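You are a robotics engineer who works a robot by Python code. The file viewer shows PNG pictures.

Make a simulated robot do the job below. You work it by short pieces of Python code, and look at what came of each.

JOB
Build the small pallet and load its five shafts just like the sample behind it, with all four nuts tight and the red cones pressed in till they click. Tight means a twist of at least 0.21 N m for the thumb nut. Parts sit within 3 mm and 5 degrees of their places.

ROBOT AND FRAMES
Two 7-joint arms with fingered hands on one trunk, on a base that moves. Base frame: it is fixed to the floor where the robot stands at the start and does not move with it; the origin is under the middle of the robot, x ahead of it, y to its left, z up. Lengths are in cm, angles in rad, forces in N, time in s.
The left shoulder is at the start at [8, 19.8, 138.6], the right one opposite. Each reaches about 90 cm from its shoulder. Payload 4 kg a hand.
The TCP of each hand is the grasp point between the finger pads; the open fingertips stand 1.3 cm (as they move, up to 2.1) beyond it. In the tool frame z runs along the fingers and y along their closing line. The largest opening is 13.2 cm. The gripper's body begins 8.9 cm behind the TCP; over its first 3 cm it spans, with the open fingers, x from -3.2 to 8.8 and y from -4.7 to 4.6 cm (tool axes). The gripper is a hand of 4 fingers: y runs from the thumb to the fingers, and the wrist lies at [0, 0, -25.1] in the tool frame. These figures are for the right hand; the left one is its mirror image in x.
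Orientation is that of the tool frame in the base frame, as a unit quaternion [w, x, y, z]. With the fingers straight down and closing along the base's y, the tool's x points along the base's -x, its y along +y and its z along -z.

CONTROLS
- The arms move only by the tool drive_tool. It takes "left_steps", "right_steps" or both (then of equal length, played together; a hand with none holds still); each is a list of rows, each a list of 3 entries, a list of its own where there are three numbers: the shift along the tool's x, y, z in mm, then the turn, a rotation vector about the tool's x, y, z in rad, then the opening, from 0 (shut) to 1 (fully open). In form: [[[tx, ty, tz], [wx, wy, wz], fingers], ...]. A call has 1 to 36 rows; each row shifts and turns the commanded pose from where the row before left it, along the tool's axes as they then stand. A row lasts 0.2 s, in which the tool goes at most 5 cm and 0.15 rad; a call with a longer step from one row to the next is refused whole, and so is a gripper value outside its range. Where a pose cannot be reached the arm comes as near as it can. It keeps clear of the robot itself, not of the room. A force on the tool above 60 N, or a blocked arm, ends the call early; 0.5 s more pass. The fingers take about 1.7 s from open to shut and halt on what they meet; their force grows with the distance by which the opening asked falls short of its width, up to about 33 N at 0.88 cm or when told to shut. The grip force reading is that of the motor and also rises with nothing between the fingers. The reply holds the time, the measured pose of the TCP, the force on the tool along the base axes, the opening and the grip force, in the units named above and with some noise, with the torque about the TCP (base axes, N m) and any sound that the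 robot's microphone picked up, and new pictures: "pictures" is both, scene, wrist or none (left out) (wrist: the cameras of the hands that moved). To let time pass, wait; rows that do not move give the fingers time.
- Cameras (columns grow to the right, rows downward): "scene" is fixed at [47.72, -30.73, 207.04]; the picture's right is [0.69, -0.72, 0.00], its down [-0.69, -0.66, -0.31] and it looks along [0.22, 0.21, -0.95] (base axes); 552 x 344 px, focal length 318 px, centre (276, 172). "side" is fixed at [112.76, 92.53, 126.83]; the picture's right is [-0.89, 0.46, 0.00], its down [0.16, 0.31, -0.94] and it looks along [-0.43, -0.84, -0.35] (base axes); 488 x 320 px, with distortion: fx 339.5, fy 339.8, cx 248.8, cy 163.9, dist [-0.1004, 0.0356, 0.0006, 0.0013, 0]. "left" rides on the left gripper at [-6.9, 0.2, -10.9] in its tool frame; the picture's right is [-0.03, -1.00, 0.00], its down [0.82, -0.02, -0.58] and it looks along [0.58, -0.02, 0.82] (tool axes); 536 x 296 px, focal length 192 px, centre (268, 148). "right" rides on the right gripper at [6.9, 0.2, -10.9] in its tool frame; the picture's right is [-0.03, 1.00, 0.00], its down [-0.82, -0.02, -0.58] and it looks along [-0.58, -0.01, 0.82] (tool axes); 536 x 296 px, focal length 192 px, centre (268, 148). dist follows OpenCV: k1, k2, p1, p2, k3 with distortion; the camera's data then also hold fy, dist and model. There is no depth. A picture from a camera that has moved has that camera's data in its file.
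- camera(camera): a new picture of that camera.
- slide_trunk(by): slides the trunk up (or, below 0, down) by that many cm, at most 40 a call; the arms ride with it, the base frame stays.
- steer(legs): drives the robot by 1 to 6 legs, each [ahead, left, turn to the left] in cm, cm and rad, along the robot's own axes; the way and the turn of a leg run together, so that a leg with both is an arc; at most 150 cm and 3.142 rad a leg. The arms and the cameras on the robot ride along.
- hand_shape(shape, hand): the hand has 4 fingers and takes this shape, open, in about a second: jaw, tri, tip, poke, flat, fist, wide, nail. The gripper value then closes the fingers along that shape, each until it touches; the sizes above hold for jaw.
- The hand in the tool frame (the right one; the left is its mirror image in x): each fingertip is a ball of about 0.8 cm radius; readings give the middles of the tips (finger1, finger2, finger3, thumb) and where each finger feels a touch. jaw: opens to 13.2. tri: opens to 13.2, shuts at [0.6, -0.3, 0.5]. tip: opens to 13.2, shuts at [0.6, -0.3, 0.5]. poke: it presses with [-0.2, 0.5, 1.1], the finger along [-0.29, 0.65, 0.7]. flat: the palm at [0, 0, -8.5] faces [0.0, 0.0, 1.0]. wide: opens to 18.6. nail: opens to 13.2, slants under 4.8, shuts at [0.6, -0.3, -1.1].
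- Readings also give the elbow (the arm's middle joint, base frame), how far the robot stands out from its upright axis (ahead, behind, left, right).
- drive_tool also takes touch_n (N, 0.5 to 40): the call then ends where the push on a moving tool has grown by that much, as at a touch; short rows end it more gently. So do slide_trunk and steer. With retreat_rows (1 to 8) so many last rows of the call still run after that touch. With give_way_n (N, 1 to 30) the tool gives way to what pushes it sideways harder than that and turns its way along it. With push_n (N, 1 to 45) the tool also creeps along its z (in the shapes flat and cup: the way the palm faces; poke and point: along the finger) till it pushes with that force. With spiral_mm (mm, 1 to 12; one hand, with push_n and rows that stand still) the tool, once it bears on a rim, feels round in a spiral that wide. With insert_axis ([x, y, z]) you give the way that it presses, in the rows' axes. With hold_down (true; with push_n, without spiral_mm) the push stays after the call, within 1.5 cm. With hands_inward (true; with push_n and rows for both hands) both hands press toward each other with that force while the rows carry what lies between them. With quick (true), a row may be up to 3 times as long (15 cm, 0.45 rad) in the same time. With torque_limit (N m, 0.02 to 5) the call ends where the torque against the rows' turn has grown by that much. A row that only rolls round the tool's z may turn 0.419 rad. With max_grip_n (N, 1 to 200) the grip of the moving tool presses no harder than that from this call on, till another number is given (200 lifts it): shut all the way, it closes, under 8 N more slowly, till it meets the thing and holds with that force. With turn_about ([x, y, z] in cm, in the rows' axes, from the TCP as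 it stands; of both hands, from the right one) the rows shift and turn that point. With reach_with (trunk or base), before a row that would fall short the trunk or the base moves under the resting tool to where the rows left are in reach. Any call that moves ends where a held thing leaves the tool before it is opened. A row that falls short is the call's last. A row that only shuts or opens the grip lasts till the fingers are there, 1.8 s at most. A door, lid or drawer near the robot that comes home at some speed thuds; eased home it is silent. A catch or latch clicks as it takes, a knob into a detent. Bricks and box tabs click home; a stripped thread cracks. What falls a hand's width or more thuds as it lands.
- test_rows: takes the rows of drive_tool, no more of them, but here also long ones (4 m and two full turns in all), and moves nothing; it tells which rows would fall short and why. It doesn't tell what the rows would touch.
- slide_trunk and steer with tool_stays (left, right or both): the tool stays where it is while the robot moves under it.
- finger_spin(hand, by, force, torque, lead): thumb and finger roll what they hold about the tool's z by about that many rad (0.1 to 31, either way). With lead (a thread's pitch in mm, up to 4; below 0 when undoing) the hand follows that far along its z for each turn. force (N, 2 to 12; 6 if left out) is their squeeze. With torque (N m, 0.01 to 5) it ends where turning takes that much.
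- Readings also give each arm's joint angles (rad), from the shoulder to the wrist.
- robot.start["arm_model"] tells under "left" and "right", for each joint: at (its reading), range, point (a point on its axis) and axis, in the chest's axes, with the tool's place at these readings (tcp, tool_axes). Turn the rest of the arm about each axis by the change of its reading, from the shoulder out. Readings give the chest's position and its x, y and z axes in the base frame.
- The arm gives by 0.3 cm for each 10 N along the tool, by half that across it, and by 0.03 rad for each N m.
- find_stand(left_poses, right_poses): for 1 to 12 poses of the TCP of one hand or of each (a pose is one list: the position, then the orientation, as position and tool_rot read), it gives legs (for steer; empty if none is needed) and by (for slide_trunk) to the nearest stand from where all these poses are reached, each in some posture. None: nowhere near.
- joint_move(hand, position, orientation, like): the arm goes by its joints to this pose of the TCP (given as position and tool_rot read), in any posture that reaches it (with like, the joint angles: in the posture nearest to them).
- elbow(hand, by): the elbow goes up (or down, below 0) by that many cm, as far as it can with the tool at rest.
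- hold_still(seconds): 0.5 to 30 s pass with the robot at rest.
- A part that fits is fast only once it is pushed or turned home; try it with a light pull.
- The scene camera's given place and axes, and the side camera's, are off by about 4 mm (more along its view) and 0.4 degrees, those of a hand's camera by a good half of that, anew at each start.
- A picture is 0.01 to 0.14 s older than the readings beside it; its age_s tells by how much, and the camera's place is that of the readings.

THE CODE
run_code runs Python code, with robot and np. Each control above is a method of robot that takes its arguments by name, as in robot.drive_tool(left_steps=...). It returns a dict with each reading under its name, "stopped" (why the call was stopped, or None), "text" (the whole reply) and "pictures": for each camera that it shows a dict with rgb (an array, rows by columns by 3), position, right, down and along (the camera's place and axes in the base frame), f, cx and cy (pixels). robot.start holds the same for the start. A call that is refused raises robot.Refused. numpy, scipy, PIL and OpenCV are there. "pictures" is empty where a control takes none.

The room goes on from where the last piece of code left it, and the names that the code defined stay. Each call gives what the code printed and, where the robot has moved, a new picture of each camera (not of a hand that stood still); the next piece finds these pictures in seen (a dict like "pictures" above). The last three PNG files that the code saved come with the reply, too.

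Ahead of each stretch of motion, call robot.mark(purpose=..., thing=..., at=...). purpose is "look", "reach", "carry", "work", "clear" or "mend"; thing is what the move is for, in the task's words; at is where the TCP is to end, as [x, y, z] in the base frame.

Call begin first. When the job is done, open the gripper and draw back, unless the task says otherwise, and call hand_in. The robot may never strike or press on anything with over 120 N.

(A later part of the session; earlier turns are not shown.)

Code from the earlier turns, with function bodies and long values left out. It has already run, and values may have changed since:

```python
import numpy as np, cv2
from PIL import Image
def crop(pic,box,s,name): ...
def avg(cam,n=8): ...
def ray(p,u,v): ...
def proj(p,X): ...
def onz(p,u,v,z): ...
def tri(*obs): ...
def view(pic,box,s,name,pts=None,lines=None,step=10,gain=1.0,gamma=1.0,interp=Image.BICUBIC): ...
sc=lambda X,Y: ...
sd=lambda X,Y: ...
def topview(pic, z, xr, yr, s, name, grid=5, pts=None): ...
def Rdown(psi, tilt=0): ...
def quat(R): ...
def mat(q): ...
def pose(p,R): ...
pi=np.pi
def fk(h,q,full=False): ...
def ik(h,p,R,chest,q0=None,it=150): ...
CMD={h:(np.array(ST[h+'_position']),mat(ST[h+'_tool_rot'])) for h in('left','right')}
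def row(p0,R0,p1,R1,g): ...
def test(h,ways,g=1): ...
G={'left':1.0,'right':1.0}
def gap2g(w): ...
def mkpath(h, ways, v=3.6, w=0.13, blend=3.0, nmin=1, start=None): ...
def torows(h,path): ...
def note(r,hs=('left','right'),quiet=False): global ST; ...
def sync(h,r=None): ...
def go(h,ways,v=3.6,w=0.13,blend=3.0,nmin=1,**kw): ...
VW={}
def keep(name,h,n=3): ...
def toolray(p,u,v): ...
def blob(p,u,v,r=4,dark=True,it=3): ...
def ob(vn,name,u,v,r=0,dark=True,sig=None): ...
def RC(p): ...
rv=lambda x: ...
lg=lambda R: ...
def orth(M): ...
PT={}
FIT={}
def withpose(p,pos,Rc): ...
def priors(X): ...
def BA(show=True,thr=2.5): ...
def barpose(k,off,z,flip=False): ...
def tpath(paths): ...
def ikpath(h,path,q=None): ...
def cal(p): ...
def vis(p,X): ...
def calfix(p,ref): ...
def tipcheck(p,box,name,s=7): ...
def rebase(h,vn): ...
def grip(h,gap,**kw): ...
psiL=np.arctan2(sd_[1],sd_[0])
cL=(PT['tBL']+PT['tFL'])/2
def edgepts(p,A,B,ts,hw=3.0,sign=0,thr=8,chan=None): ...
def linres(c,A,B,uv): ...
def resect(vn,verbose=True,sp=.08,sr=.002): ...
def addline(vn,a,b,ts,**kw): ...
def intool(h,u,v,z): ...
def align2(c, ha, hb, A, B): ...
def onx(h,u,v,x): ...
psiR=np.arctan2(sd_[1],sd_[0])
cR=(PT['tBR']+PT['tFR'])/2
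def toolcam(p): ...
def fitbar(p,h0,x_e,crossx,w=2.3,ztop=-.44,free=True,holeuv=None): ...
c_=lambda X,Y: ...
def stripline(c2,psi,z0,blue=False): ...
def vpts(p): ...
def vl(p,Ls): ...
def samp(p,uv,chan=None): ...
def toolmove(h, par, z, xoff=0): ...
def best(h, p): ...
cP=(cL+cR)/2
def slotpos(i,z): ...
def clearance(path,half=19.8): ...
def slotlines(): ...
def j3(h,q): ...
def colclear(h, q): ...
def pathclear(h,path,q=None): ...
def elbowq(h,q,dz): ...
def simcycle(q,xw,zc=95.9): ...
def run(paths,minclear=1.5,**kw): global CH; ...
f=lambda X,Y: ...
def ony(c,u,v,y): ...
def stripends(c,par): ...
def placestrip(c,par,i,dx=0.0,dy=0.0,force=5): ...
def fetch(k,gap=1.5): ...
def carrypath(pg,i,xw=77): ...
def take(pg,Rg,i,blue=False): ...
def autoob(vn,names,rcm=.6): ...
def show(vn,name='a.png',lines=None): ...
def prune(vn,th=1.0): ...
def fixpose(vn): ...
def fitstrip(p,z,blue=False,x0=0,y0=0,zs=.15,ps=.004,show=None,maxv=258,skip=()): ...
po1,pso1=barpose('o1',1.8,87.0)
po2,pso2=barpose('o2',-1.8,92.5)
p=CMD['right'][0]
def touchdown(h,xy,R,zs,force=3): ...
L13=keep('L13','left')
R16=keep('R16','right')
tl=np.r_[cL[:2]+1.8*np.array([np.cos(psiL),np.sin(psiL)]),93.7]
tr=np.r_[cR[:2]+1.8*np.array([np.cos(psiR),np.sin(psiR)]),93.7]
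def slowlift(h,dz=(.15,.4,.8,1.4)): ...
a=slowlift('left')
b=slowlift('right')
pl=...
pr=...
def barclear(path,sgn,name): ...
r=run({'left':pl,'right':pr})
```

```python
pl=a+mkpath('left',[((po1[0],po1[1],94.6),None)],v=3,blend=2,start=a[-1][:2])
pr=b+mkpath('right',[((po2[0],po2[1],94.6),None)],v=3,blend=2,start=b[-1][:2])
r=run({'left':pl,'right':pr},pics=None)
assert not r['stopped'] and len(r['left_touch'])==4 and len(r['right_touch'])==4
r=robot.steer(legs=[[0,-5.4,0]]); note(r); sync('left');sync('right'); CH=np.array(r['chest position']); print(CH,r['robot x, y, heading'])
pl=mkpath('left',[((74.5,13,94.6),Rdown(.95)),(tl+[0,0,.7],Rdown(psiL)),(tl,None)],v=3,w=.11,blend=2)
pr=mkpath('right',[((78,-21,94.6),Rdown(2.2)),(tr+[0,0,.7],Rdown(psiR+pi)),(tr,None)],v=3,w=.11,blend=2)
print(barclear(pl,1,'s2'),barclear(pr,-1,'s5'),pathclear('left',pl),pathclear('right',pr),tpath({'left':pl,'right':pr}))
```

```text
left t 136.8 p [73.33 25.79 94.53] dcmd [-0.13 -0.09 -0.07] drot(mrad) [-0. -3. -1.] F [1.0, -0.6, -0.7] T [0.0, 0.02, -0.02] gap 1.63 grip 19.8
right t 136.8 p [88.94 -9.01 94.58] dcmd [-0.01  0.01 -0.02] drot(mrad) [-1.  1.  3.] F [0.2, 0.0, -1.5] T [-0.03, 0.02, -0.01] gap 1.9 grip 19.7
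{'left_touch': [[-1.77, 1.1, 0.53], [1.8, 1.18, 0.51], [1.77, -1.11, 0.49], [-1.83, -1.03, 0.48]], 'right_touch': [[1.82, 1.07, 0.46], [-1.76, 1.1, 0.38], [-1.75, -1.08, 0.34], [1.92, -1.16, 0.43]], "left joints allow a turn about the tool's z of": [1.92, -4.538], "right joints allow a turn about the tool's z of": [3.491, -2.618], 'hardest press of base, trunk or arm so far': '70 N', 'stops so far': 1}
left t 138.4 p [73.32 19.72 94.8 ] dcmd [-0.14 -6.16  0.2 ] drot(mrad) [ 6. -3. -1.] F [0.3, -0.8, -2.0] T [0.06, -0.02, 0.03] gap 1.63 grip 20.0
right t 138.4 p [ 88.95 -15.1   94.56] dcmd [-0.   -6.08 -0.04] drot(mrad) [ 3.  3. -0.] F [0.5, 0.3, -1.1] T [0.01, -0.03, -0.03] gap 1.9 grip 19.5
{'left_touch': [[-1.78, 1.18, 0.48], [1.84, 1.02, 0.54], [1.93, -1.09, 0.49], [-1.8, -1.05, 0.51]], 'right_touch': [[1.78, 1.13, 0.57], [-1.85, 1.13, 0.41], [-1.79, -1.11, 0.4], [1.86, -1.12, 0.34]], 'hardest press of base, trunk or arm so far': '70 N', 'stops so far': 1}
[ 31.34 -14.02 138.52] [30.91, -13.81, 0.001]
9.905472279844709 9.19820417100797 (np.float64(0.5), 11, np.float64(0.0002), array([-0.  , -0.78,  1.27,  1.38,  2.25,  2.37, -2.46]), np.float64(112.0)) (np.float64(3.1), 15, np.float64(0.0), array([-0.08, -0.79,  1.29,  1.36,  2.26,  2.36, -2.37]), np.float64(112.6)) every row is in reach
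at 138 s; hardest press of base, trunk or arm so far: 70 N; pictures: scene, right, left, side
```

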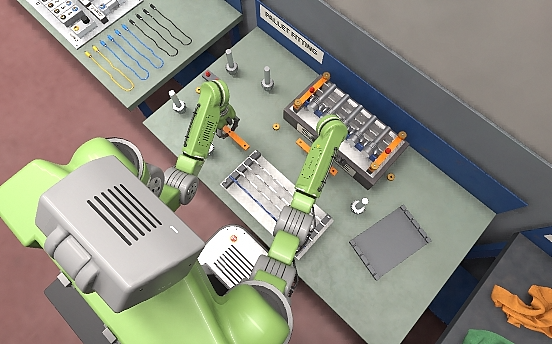

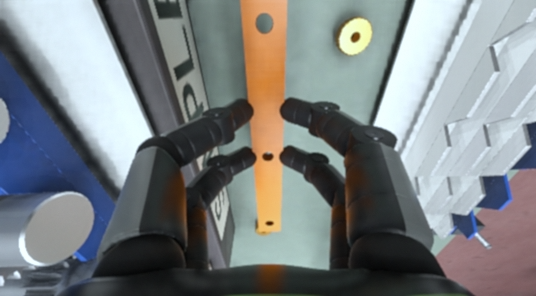

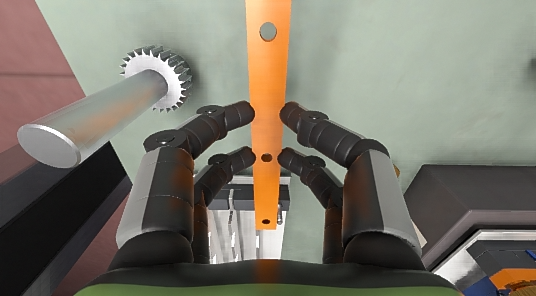

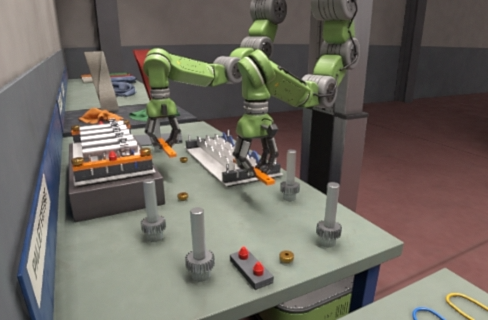

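```python
for x in(68.7,58.6):
    for y in(5.7,7,8.5,10):
        pp=mkpath('left',[((79,9,94.6),Rdown(.8)),((74,3,94.6),Rdown(.3)),((x,3,94),Rdown(0)),((x,y,94),Rdown(0))],blend=1.5)
        o=ikpath('left',pp); print(x,y,round(colclear('left',o[-1][0]),1),o[-1][0][:4],tpath({'left':pp})[:90])
pl=mkpath('left',[((78,12,94.6),Rdown(.95)),((75,5.5,94.6),Rdown(.3)),(tl+[0,0,.6],Rdown(psiL)),(tl,None)],v=3,w=.11,blend=2)
print([round(colclear('left',q),1) for q,_,_ in ikpath('left',pl)])
```

```text
68.7 5.7 1.8 [-0.   -0.78  1.28  1.37] every row is in reach
68.7 7 1.0 [ 0.04 -0.79  1.29  1.37] every row is in reach
68.7 8.5 0.1 [ 0.09 -0.79  1.29  1.36] every row is in reach
68.7 10 -0.7 [ 0.14 -0.79  1.3   1.34] every row is in reach
58.6 5.7 1.8 [-0.   -1.15  1.19  1.78] every row is in reach
58.6 7 0.4 [ 0.07 -1.15  1.2   1.78] every row is in reach
58.6 8.5 -1.2 [ 0.14 -1.15  1.2   1.77] left hand would fall short: row 17 (row 17: the arm would meet the robot's body; short by 
58.6 10 -2.6 [ 0.22 -1.15  1.22  1.75] every row is in reach
[np.float64(5.5), np.float64(5.6), np.float64(5.7), np.float64(5.8), np.float64(6.0), np.float64(6.2), np.float64(5.9), np.float64(5.2), np.float64(4.6), np.float64(4.0), np.float64(3.5), np.float64(3.1), np.float64(2.4), np.float64(1.8), np.float64(1.8), np.float64(1.8)]
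at 138 s; hardest press of base, trunk or arm so far: 70 N; pictures: scene, side
```

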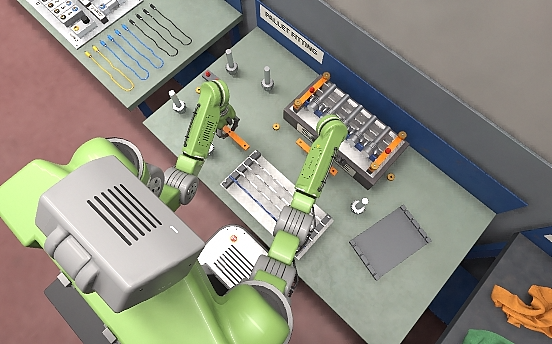

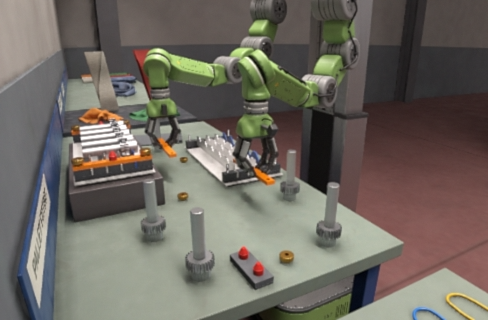

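```python
robot.mark(purpose='carry',thing='orange bars',at=[float(tl[0]),float(tl[1]),90.4])
r=run({'left':pl,'right':pr}); print(colclear('left',r['left_joint angles']),colclear('right',r['right_joint angles']))
L14=keep('L14','left');R17=keep('R17','right')
show('L14');show('R17','b.png')
def pair(ps,box,s,name):
    im=np.hstack([cv2.resize(p['rgb'][box[1]:box[3],box[0]:box[2]],None,fx=s,fy=s,interpolation=cv2.INTER_CUBIC) for p in ps]);Image.fromarray(im).save(name)
pair((L14,R17),(238,0,298,60),12,'c.png')
```

```text
left t 142.0 p [68.67  5.91 93.66] dcmd [-0.02  0.25 -0.04] drot(mrad) [-6.  4.  2.] F [0.7, 0.9, -0.8] T [-0.02, 0.0, 0.0] gap 1.63 grip 20.2
right t 142.0 p [ 68.71 -31.16  93.69] dcmd [ 0.08  0.28 -0.01] drot(mrad) [-4.  2. -2.] F [-0.4, -0.2, -0.4] T [0.04, -0.02, 0.01] gap 1.9 grip 21.1
{'left_touch': [[-1.73, 1.16, 0.51], [1.86, 1.11, 0.41], [1.72, -1.11, 0.35], [-1.76, -0.95, 0.48]], 'right_touch': [[1.8, 1.02, 0.49], [-1.79, 1.14, 0.42], [-1.76, -1.15, 0.33], [1.88, -1.14, 0.41]], "left joints allow a turn about the tool's z of": [0.698, -5.76], "right joints allow a turn about the tool's z of": [5.76, -0.698], 'hardest press of base, trunk or arm so far': '70 N', 'stops so far': 1}
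1.7930264478912772 3.0149083472681646
L14 cam in tool [ -6.94   0.36 -10.72] [[-0.0252, -0.9997, 0.0003], [0.8161, -0.0208, -0.5774], [0.5772, -0.0143, 0.8164]]
R17 cam in tool [  6.84   0.15 -10.81] [[-0.0225, 0.9997, -0.003], [-0.8159, -0.02, -0.5777], [-0.5776, -0.0105, 0.8162]]
at 142 s; hardest press of base, trunk or arm so far: 70 N; pictures: scene, right, left, side, a.png, b.png, c.png
```

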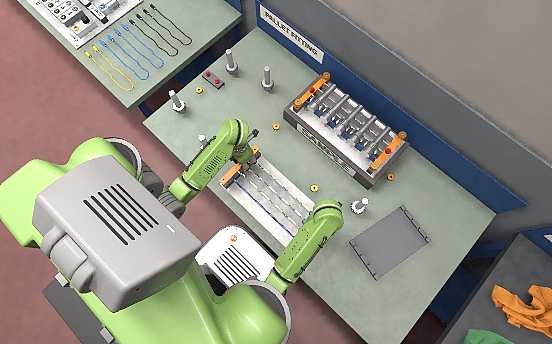

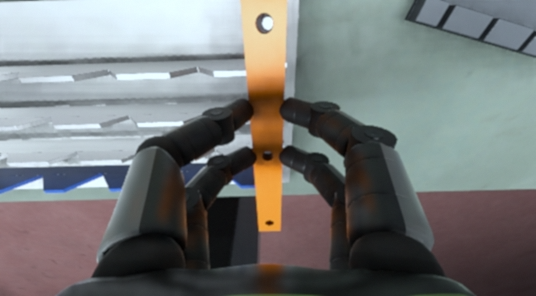

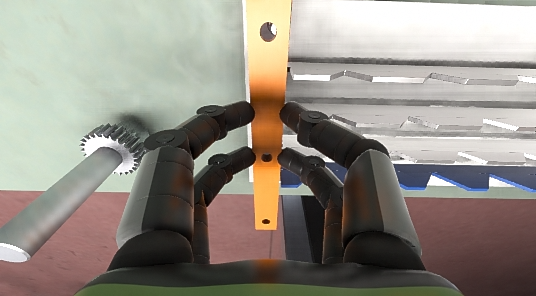

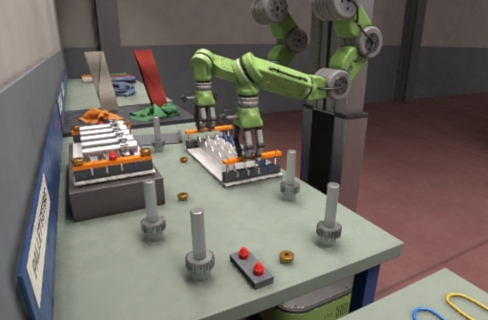

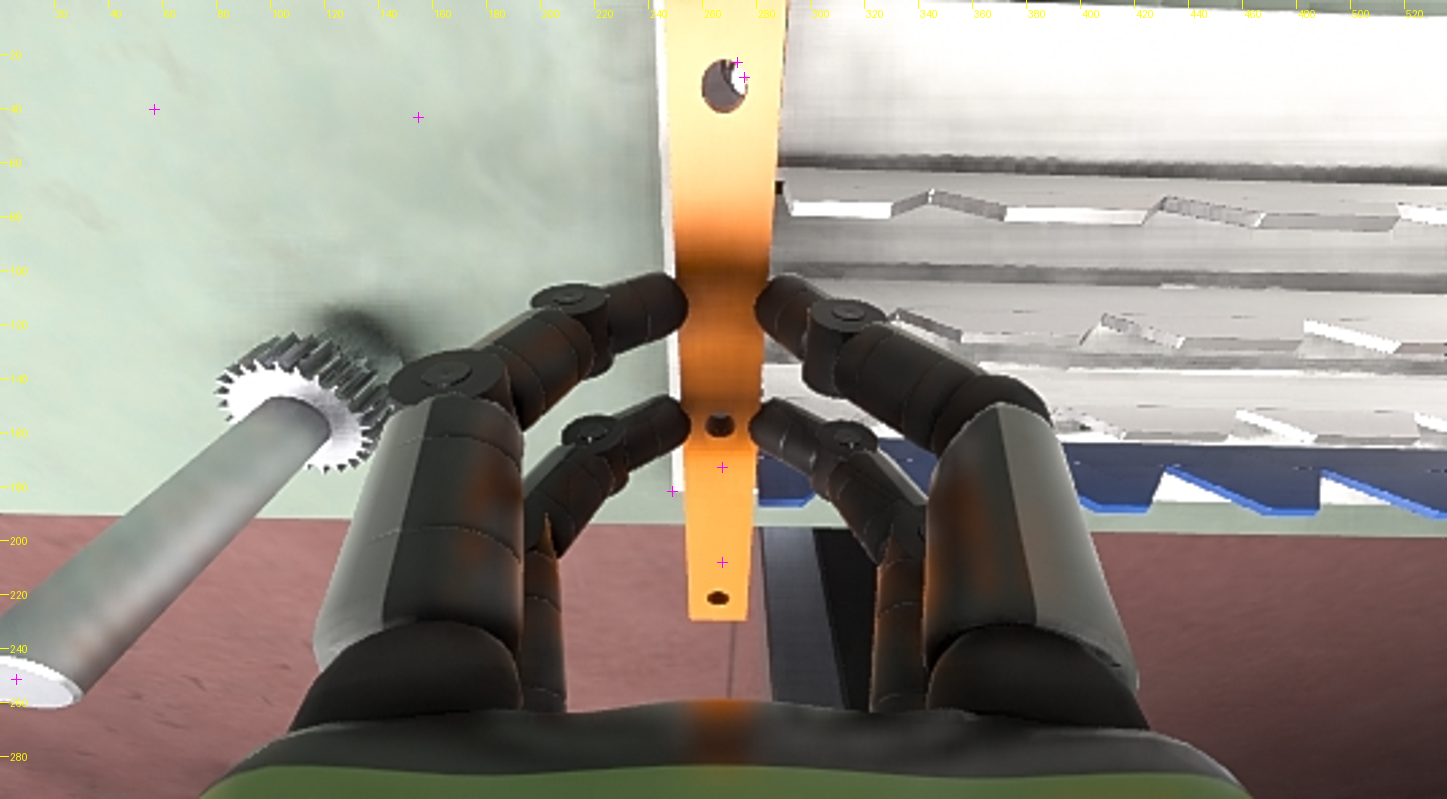

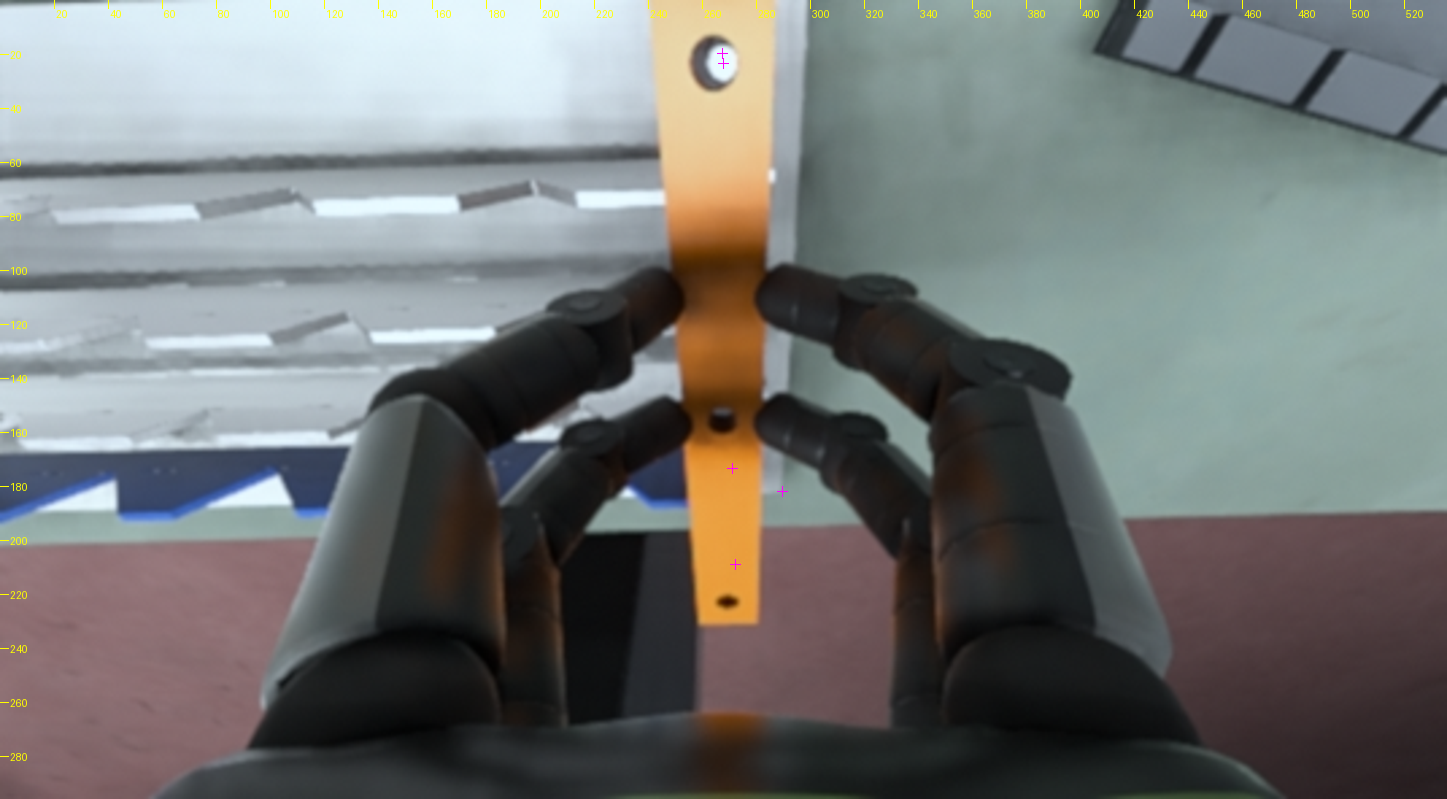

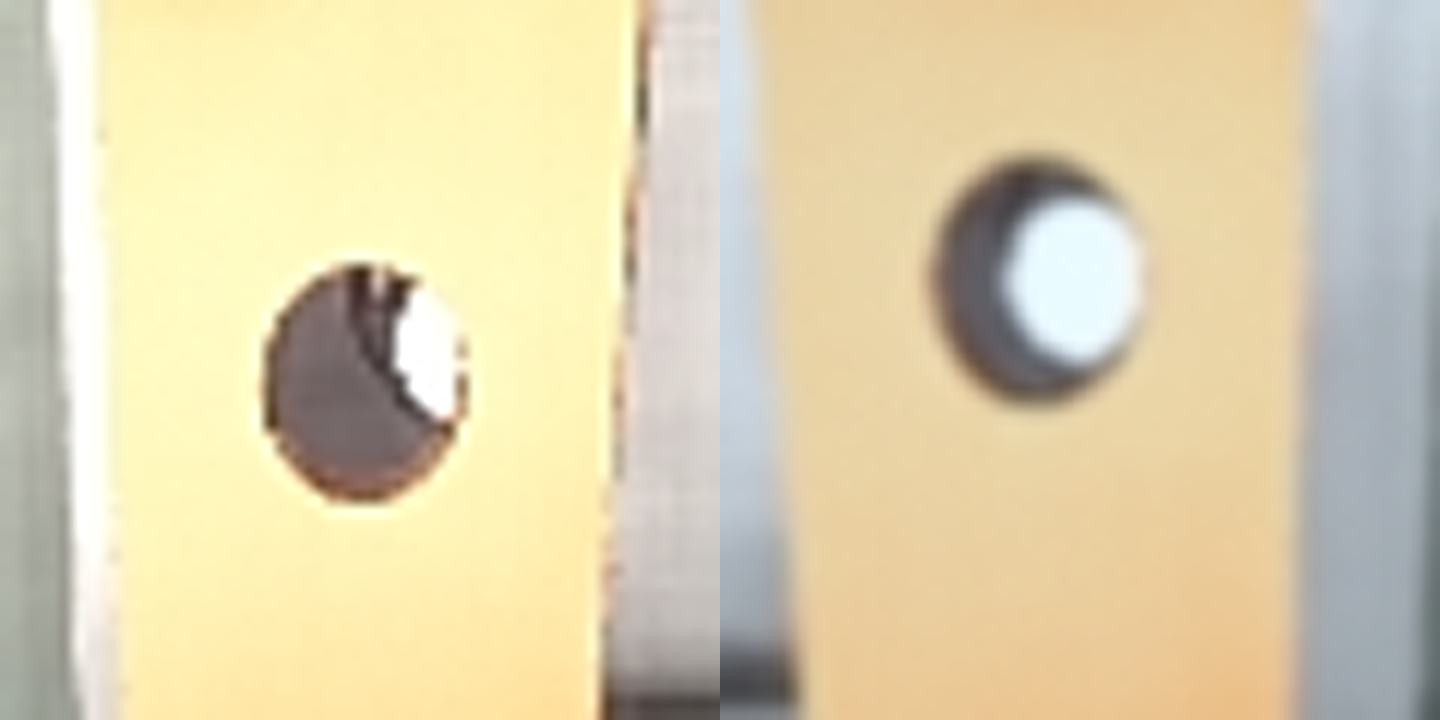

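```python
ob('L14','tBL',276.1,28.7,sig=.5); ob('R17','tBR',267.5,23.3,sig=.5)
addline('L14','pBL','pFL',np.r_[np.linspace(.05,.35,5),.62,.66,.9,.94],hw=2.2); addline('L14','pBL','pBR',np.linspace(.15,.55,7))
addline('R17','pBR','pFR',np.r_[np.linspace(.05,.35,5),.62,.66,.9,.94],hw=2.5); addline('R17','pBL','pBR',np.linspace(.4,.55,4))
HO={}
for vn,h,near in(('L14','left',(238+367/12,383/12)),('R17','right',(238+317/12,281/12))):
    resect(vn,False); prune(vn); c=resect(vn); p=VW[vn]
    m=blob(p,266.7 if h=='left' else 267.5,157.5 if h=='left' else 155.5,r=7.5); fr=blob(p,266 if h=='left' else 269.3,221.5 if h=='left' else 222.8,r=5.5)
    for z in(.55,.65,.75): print(z,[intool(h,*uv,z)[:2] for uv in(near,m,fr)])
    e='L' if h=='left' else 'R'
    print('studs in tool',c['R'].T@(PT['tB'+e]-c['tcp']),c['R'].T@(PT['tF'+e]-c['tcp']))
    HO[h]=(near,m,fr)
```

```text
L14 tcp [68.68  5.94 93.6 ] fit-read [ 0.01  0.03 -0.06] [0.4 1.1 0.6] fit-cmd [-0.01  0.28 -0.1 ] [-5.6  5.1  2.4]
  res [('tBL', [0.1, 0.1])] [('pBLpFL', [-0.1, -0.1, 0.5, 0.0, -0.2, -0.2, -0.1, -0.0, 0.1]), ('pBLpBR', [0.1, 0.0, -0.1])]
0.55 [array([-6.46,  0.17]), array([1.74, 0.08]), array([10.05, -0.03])]
0.65 [array([-6.45,  0.17]), array([1.82, 0.08]), array([10.2 , -0.04])]
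0.75 [array([-6.44,  0.17]), array([1.9 , 0.08]), array([10.35, -0.04])]
studs in tool [-6.52 -0.27  2.03] [10.06 -0.23  2.11]
R17 tcp [ 68.7  -31.17  93.65] fit-read [-0.01 -0.01 -0.04] [-1.5 -0.4  0.9] fit-cmd [ 0.07  0.26 -0.05] [-5.5  1.6 -1.3]
  res [('tBR', [0.3, -0.0])] [('pBRpFR', [-0.2, -0.1, -0.1, -0.1, 0.0, 0.0, -0.2, 0.1, 0.1])]
0.55 [array([6.49, 0.08]), array([-1.76, -0.03]), array([-10.19,  -0.03])]
0.65 [array([6.48, 0.08]), array([-1.83, -0.04]), array([-10.34,  -0.04])]
0.75 [array([6.48, 0.07]), array([-1.91, -0.04]), array([-10.49,  -0.04])]
studs in tool [6.43 0.24 2.1 ] [-10.15   0.26   2.13]
at 142 s; hardest press of base, trunk or arm so far: 70 N; pictures: none, as the robot has not moved
```

```python
def lowerbar(h,vn,ha,hb,e,zb,dy=0):
    rebase(h,vn); c=FIT[vn]; o=np.array([0,dy,0])
    t,R_,dp=align2(c,np.r_[ha,zb],np.r_[hb,zb],PT['tB'+e]+o,PT['tF'+e]+o); print('trim',t[:2]-c['tcp'][:2],dp)
    z0=c['tcp'][2]; zs=88.93+zb
    Z=[z0-.05,z0-.1,z0-.2]+list(np.arange(z0-.35,zs+2.3,-.16))+list(np.arange(zs+2.2,zs+.5,-.3))+list(np.arange(zs+.4,zs-.6,-.16))
    r=run({h:[(np.r_[t[:2],z],R_,0.) for z in Z]},touch_n=4)
    CMD[h]=(np.r_[t[:2],r[h+'_position'][2]],R_); print('seat at',zs); return r
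robot.mark(purpose='carry',thing='left orange bar',at=[float(tl[0]),float(tl[1]),90.4])
r=lowerbar('left','L14',(-6.45,.17),(10.12,-.03),'L',1.45,dy=.03)
```

```text
trim [ 0.05 -0.33] -0.014421400215092639
left t 145.9 p [68.87  5.62 90.56] dcmd [0.14 0.   0.74] drot(mrad) [ 4. -6. -2.] F [-3.6, -0.8, 0.1] T [-0.08, 0.03, 0.03] gap 1.64 grip 19.7
STOPPED stopped in row 17 (left hand): the force on the tool changed by as much as was asked; the commanded pose now lies on the row's line, as far along as the tool got
{'left_touch': [[-1.77, 1.21, 0.48], [1.72, 1.05, 0.56], [1.75, -1.05, 0.45], [-1.78, -1.04, 0.45]], 'right_touch': [[1.76, 1.09, 0.48], [-1.74, 1.08, 0.43], [-1.77, -1.15, 0.42], [1.94, -1.13, 0.34]], "left joints allow a turn about the tool's z of": [0.698, -5.76], 'hardest press of base, trunk or arm so far': '70 N', 'stops so far': 1, 'stopped in row 17 (left hand)': "the force on the tool changed by as much as was asked; the commanded pose now lies on the row's line, as far along as the tool got"}
seat at 90.38000000000001
at 146 s; hardest press of base, trunk or arm so far: 70 N; pictures: scene, left, side
```

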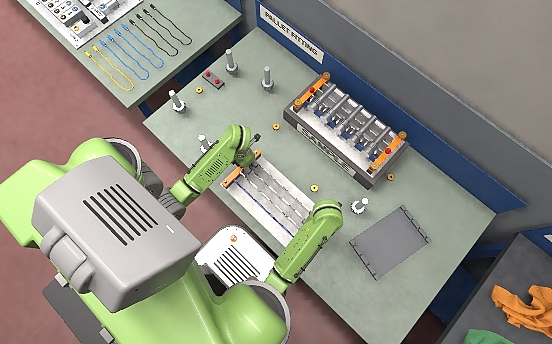

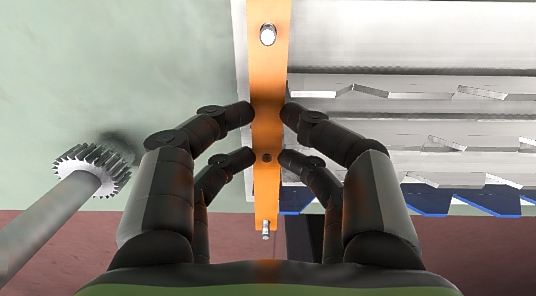

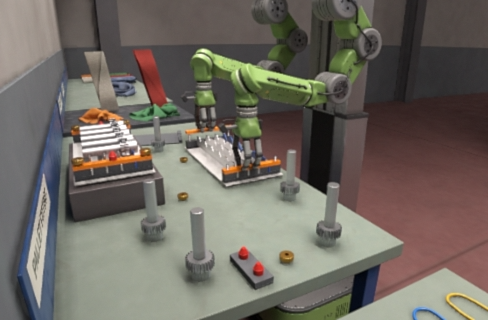

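```python
robot.mark(purpose='carry',thing='right orange bar',at=[float(tr[0]),float(tr[1]),90.3])
r=lowerbar('right','R17',(6.49,.08),(-10.09,-.03),'R',1.33,dy=-.02)
D,_=avg('side',1); view(D,(180,115,300,195),11,'a.png')
```

```text
trim [-0.07 -0.25] 0.007893797539037628
right t 150.0 p [ 68.49 -31.45  90.54] dcmd [-0.14 -0.03  0.84] drot(mrad) [ 2. -2.  1.] F [0.1, -0.1, 1.1] T [0.04, 0.03, 0.02] gap 1.9 grip 20.0
STOPPED stopped in row 18 (right hand): the force on the tool changed by as much as was asked; the commanded pose now lies on the row's line, as far along as the tool got
{'left_touch': [[-1.74, 1.2, 0.47], [1.87, 1.11, 0.48], [1.75, -1.19, 0.46], [-1.76, -0.97, 0.53]], 'right_touch': [[1.78, 1.1, 0.43], [-1.81, 1.11, 0.4], [-1.77, -1.1, 0.32], [1.93, -1.13, 0.35]], "right joints allow a turn about the tool's z of": [5.76, -0.873], 'hardest press of base, trunk or arm so far': '70 N', 'stops so far': 1, 'stopped in row 18 (right hand)': "the force on the tool changed by as much as was asked; the commanded pose now lies on the row's line, as far along as the tool got"}
seat at 90.26
at 150 s; hardest press of base, trunk or arm so far: 70 N; pictures: scene, right, side, a.png
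```

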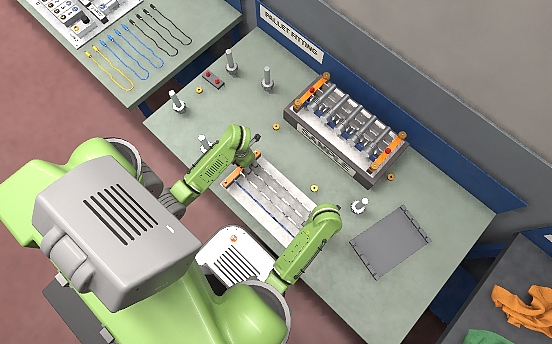

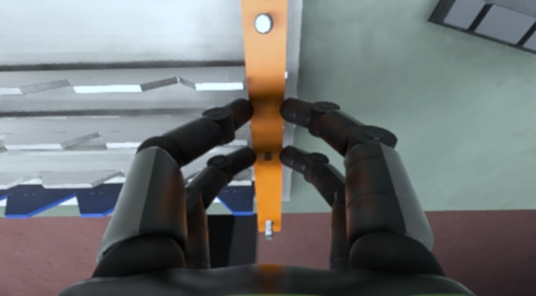

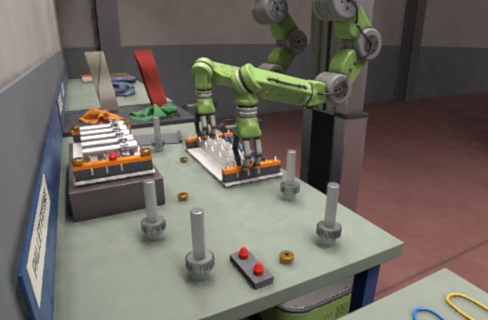

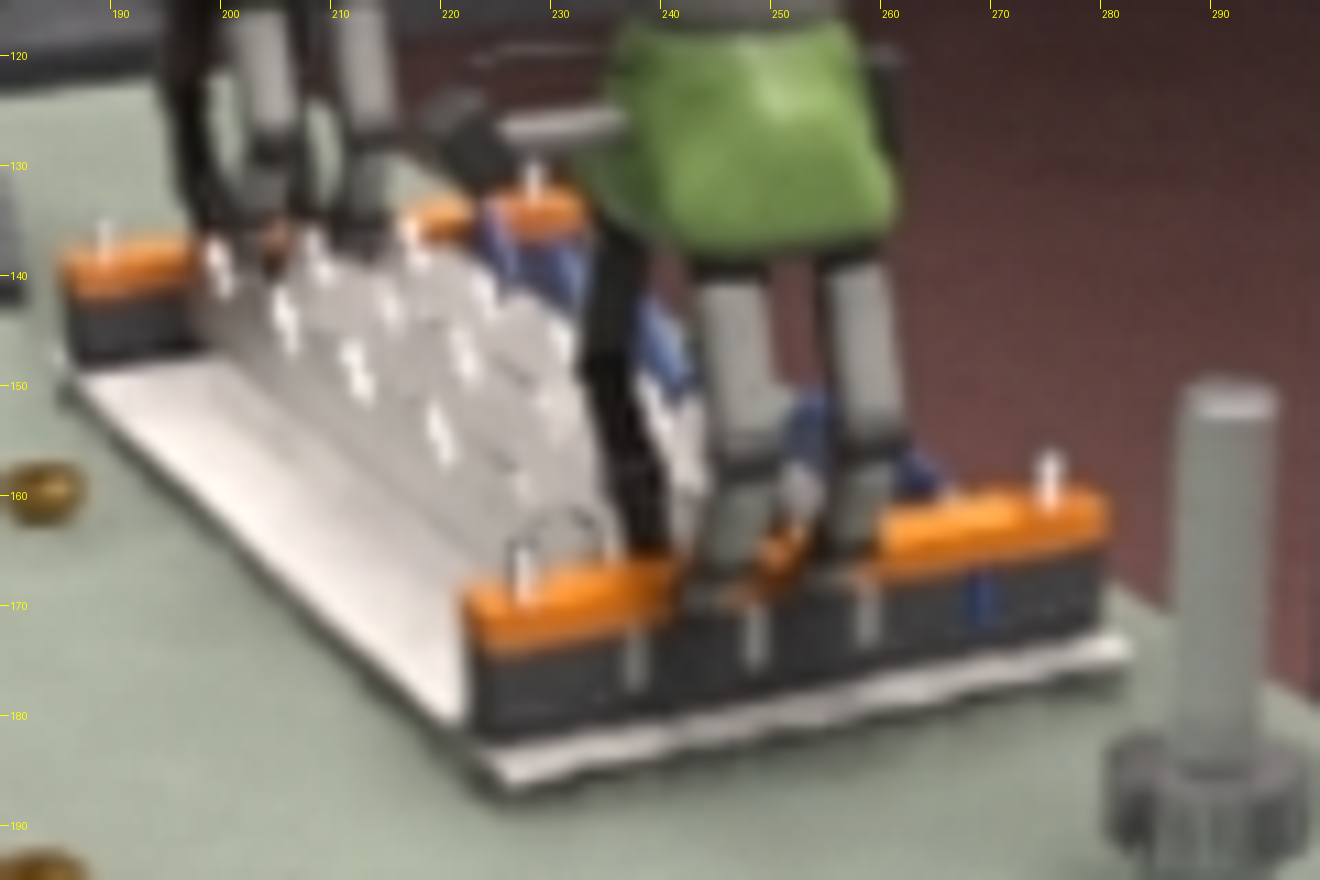

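```python
robot.mark(purpose='clear',thing='orange bars',at=[68.7,5.7,94.5])
r=run({h:[(CMD[h][0],CMD[h][1],gap2g(3.2))] for h in CMD},check=False,pics=None,quiet=True)
r=run({h:mkpath(h,[(np.r_[CMD[h][0][:2],94.6],None)],v=3,blend=1.5) for h in CMD})
L15=keep('L15','left');R18=keep('R18','right')
show('L15');show('R18','b.png')
robot.mark(purpose='reach',thing='thumb nuts',at=[90.3,9.0,86.6])
for h in('left','right'):
    r=robot.hand_shape(shape='tip',hand=h); note(r,[h]); G[h]=1.0; print(r[h+'_fingertips'])
p,_=avg('left',1); q,_=avg('right',1); Image.fromarray(np.vstack([cv2.resize(x['rgb'],None,fx=2,fy=2,interpolation=cv2.INTER_CUBIC) for x in(p,q)])).save('c.png')
```

```text
left t 153.5 p [68.74  5.59 94.65] dcmd [ 0.01 -0.03  0.05] drot(mrad) [ 4. -6. -2.] F [0.4, 0.1, 0.9] T [0.03, 0.01, 0.01] gap 3.1 grip 0.1
right t 153.5 p [ 68.47 -31.32  94.78] dcmd [-0.16  0.1   0.18] drot(mrad) [ 2. -2.  1.] F [0.6, 0.2, -0.3] T [-0.01, 0.01, 0.0] gap 3.3 grip 0.1
{"left joints allow a turn about the tool's z of": [0.698, -5.76], "right joints allow a turn about the tool's z of": [5.76, -0.698], 'hardest press of base, trunk or arm so far': '70 N', 'stops so far': 1}
L15 cam in tool [ -7.01   0.25 -10.81] [[-0.0265, -0.9996, -0.0005], [0.8151, -0.0213, -0.579], [0.5787, -0.0158, 0.8153]]
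R18 cam in tool [  6.94   0.09 -10.87] [[-0.0278, 0.9996, -0.0025], [-0.8183, -0.0242, -0.5742], [-0.5741, -0.0139, 0.8188]]
left t 154.4 p [68.74  5.59 94.65] dcmd [ 0.01 -0.03  0.05] drot(mrad) [ 4. -6. -2.] F [0.2, 0.6, 0.2] T [-0.02, -0.03, 0.02] gap 12.36 grip 0.1
{'hardest press of base, trunk or arm so far': '70 N', 'stops so far': 1}
[[-1.79, 7.33, 0.49], [1.78, 7.29, 0.59], [1.8, -7.28, 0.49], [-1.87, -7.35, 0.52]]
right t 155.3 p [ 68.47 -31.31  94.78] dcmd [-0.16  0.11  0.18] drot(mrad) [ 2. -2.  1.] F [0.0, -0.8, 0.5] T [0.01, 0.01, -0.05] gap 12.6 grip 0.1
{'hardest press of base, trunk or arm so far': '70 N', 'stops so far': 1}
[[1.81, 7.39, 0.59], [-1.82, 7.31, 0.61], [-1.91, -7.32, 0.58], [1.92, -7.32, 0.53]]
at 155 s; hardest press of base, trunk or arm so far: 70 N; pictures: scene, right, left, side, a.png, b.png, c.png
```

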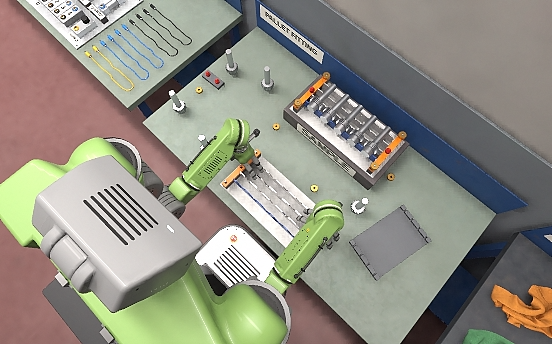

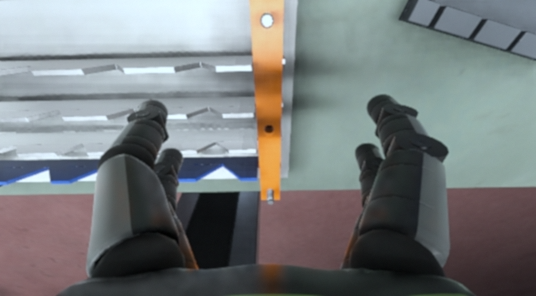

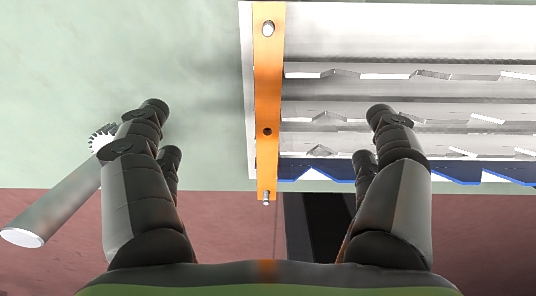

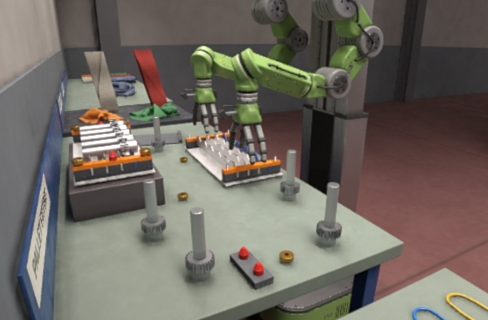

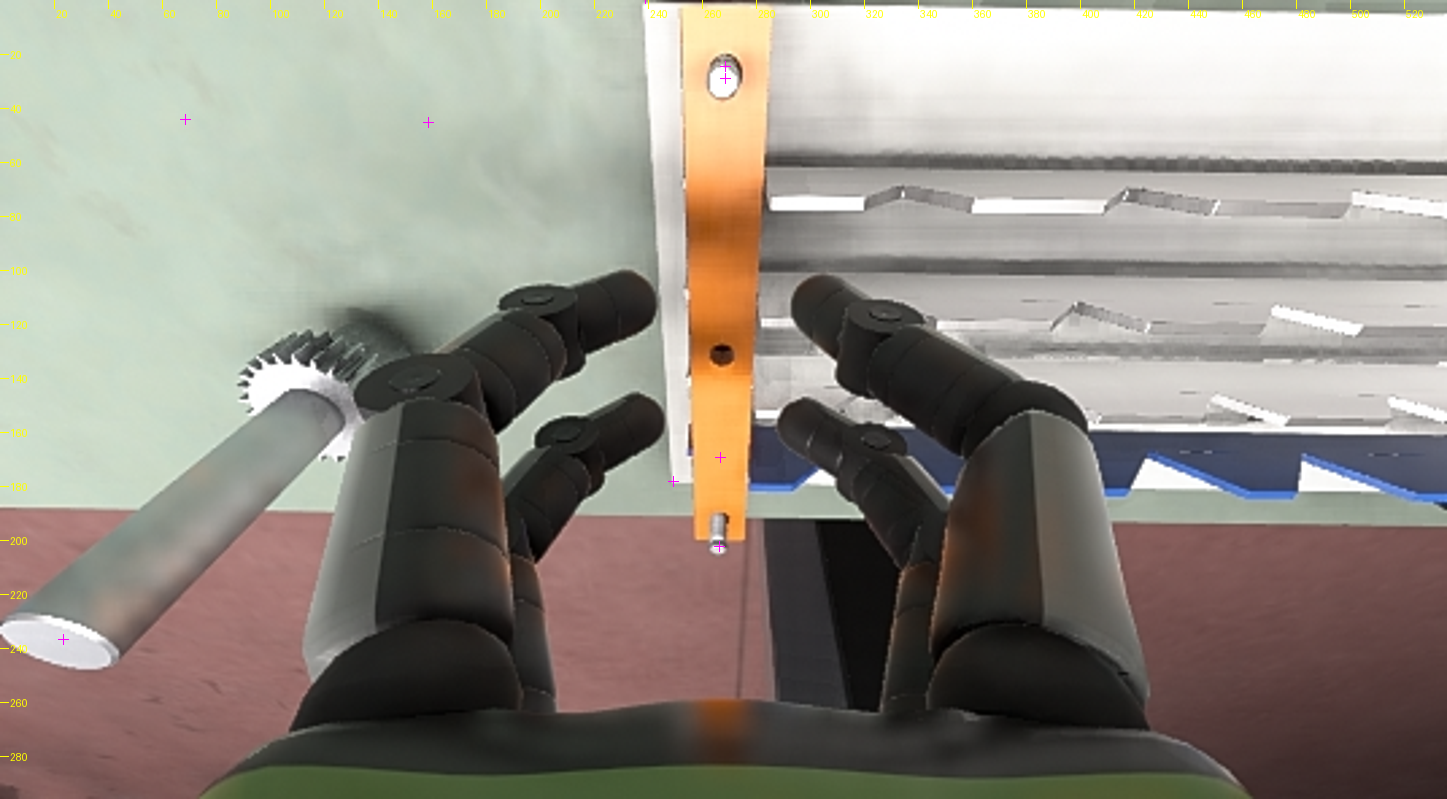

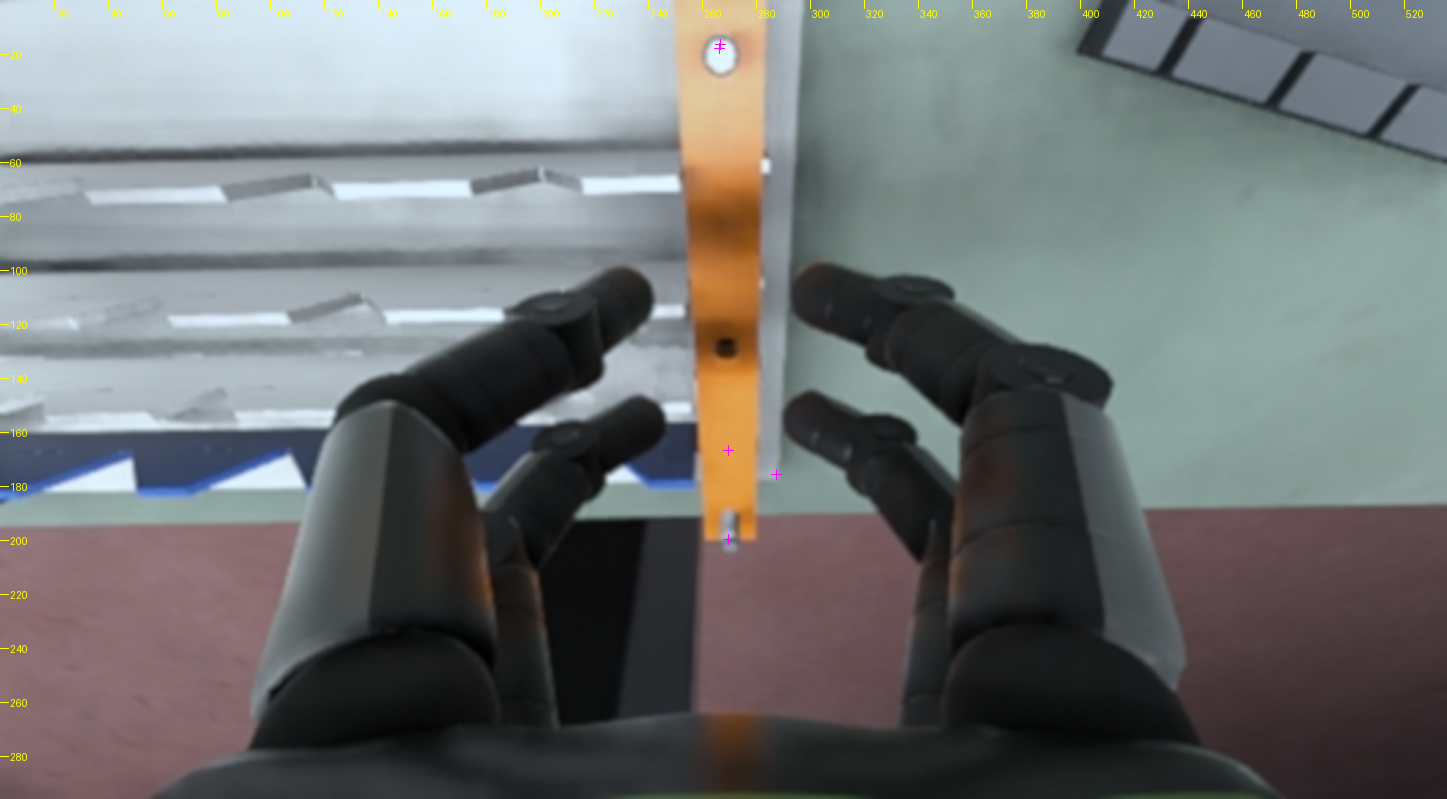

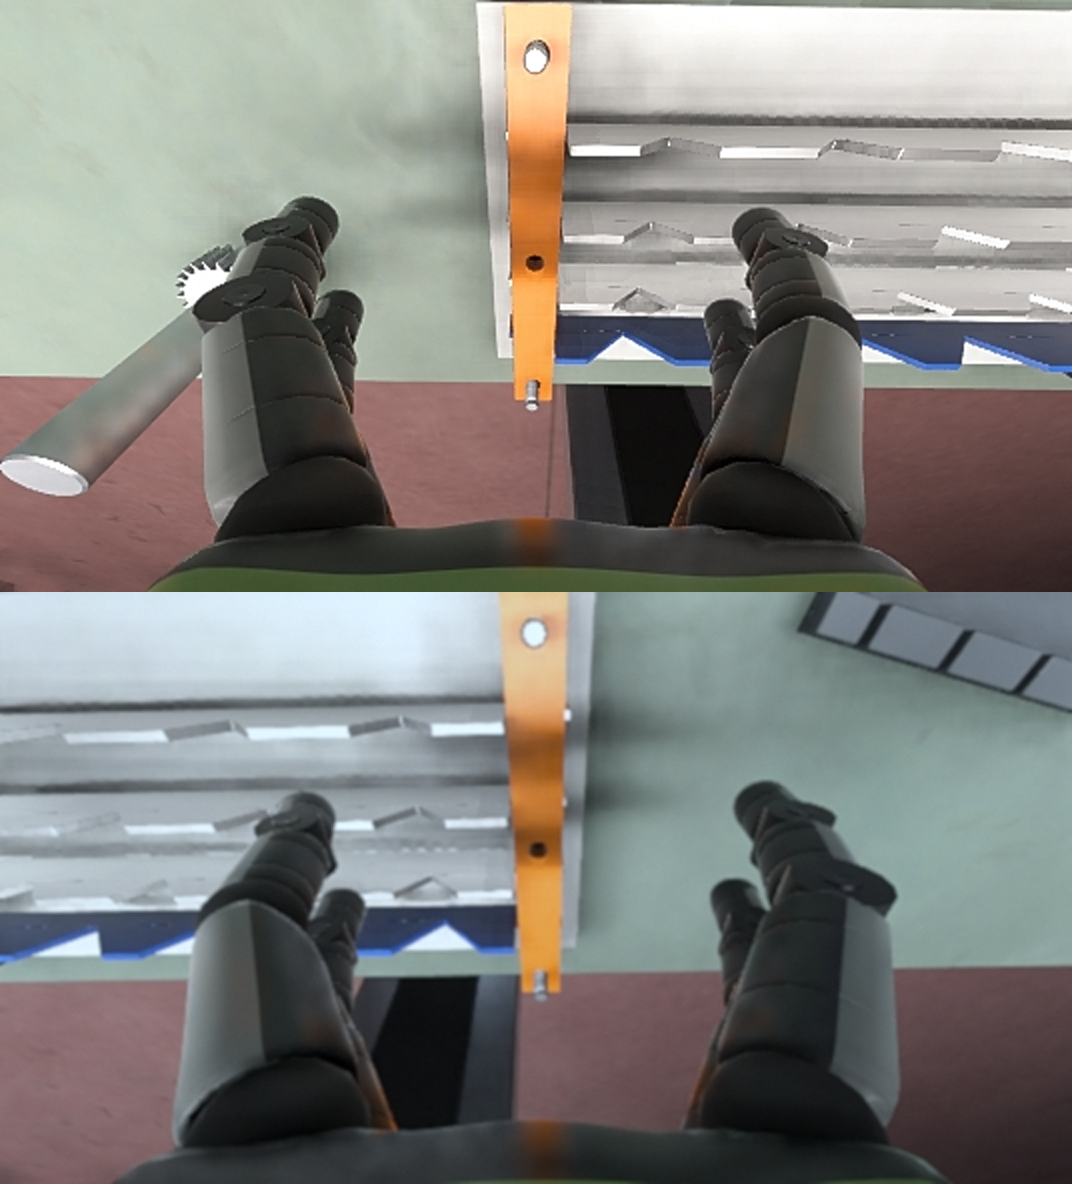

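```python
ob('L15','tBL',*blob(L15,268,29.8,r=7,dark=False),sig=.5);ob('L15','tFL',266,202.5,sig=.5);ob('R18','tBR',*blob(R18,266.8,20.5,r=7,dark=False),sig=.4);ob('R18','tFR',270.4,201.5,sig=.6)
addline('L15','pBL','pFL',np.r_[np.linspace(.05,.35,5),.62,.66,.9,.94],hw=2.2); addline('L15','pBL','pBR',np.linspace(.12,.55,7))
addline('R18','pBR','pFR',np.r_[np.linspace(.05,.35,5),.62,.66,.9,.94],hw=2.5)
for vn in('L15','R18'): resect(vn,False); prune(vn); resect(vn)
f=lambda X,Y:(X/2.7,Y/2.7)
print('left: s4 shoulder, notch',onz(FIT['L15'],*f(770,203),91.0),onz(FIT['L15'],*f(864,204),91.0),onz(FIT['L15'],*f(973,206),91.0),'blue',onz(FIT['L15'],*f(790,488),91.0))
print('right: s4',onz(FIT['R18'],*f(679,183),91.0),onz(FIT['R18'],*f(582,185),91.0),onz(FIT['R18'],*f(471,188),91.0),'s3',onz(FIT['R18'],*f(685,311),91.0),onz(FIT['R18'],*f(385,316),91.0),onz(FIT['R18'],*f(288,318),91.0),'s2',onz(FIT['R18'],*f(690,408),91.0),'blue',onz(FIT['R18'],*f(694,484),91.0),onz(FIT['R18'],*f(645,484),91.0))
print('nominal y: shoulders',cP[1]+17.2,cP[1]-17.2,'notch edges',cP[1]+14.55,cP[1]+11.65,cP[1]-14.55,cP[1]-11.65,cP[1]-8,cP[1]-5.1,'blue',cP[1]+15.35,cP[1]-15.35)
view(L15,(235,0,300,215),6,'a.png');view(R18,(235,0,300,215),6,'b.png')
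PT['hL']=onz(FIT['L15'],*blob(L15,267.4,131.3,r=6),89.8);PT['hR']=onz(FIT['R18'],*blob(R18,269,129,r=6),89.8);print(PT['hL'],PT['hR'],cL,cR)
```

```text
L15 tcp [68.82  5.52 94.63] fit-read [ 0.08 -0.07 -0.02] [-0.5  2.   1.5] fit-cmd [ 0.09 -0.09  0.03] [ 3.4 -4.  -0.6]
  res [('tBL', [-0.1, -0.1]), ('tFL', [-0.2, 0.3])] [('pBLpFL', [0.0, 0.1, 0.3, 0.2, 0.2, 0.0, 0.0, 0.2, 0.1]), ('pBLpBR', [-0.0, 0.0, 0.2, -0.1])]
R18 tcp [ 68.59 -31.26  94.72] fit-read [ 0.12  0.06 -0.06] [-1.1 -3.1 -2.2] fit-cmd [-0.04  0.16  0.12] [ 0.9 -5.1 -1. ]
  res [('tBR', [0.2, -0.1]), ('tFR', [0.3, -0.2])] [('pBRpFR', [-0.1, 0.0, 0.0, -0.1, 0.1, -0.3, -0.1, -0.3, -0.5])]
left: s4 shoulder, notch [72.34  4.35 91.  ] [72.35  1.78 91.  ] [72.34 -1.21 91.  ] blue [61.56  2.88 91.  ]
right: s4 [ 72.33 -30.25  91.  ] [ 72.34 -27.68  91.  ] [ 72.33 -24.72  91.  ] s3 [ 68.64 -30.17  91.  ] [ 68.69 -20.96  91.  ] [ 68.69 -17.95  91.  ] s2 [ 65.  -30.1  91. ] blue [ 61.39 -30.04  91.  ] [ 61.43 -28.16  91.  ]
nominal y: shoulders 4.314812740268515 -30.085187259731484 notch edges 1.6648127402685162 -1.2351872597314841 -27.435187259731485 -24.535187259731487 -20.885187259731484 -17.985187259731482 blue 2.464812740268515 -28.235187259731482
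[66.87  5.62 89.8 ] [ 66.75 -31.37  89.8 ] [66.89  5.66 91.56] [ 66.83 -31.43  91.54]
at 155 s; hardest press of base, trunk or arm so far: 70 N; pictures: a.png, b.png
```

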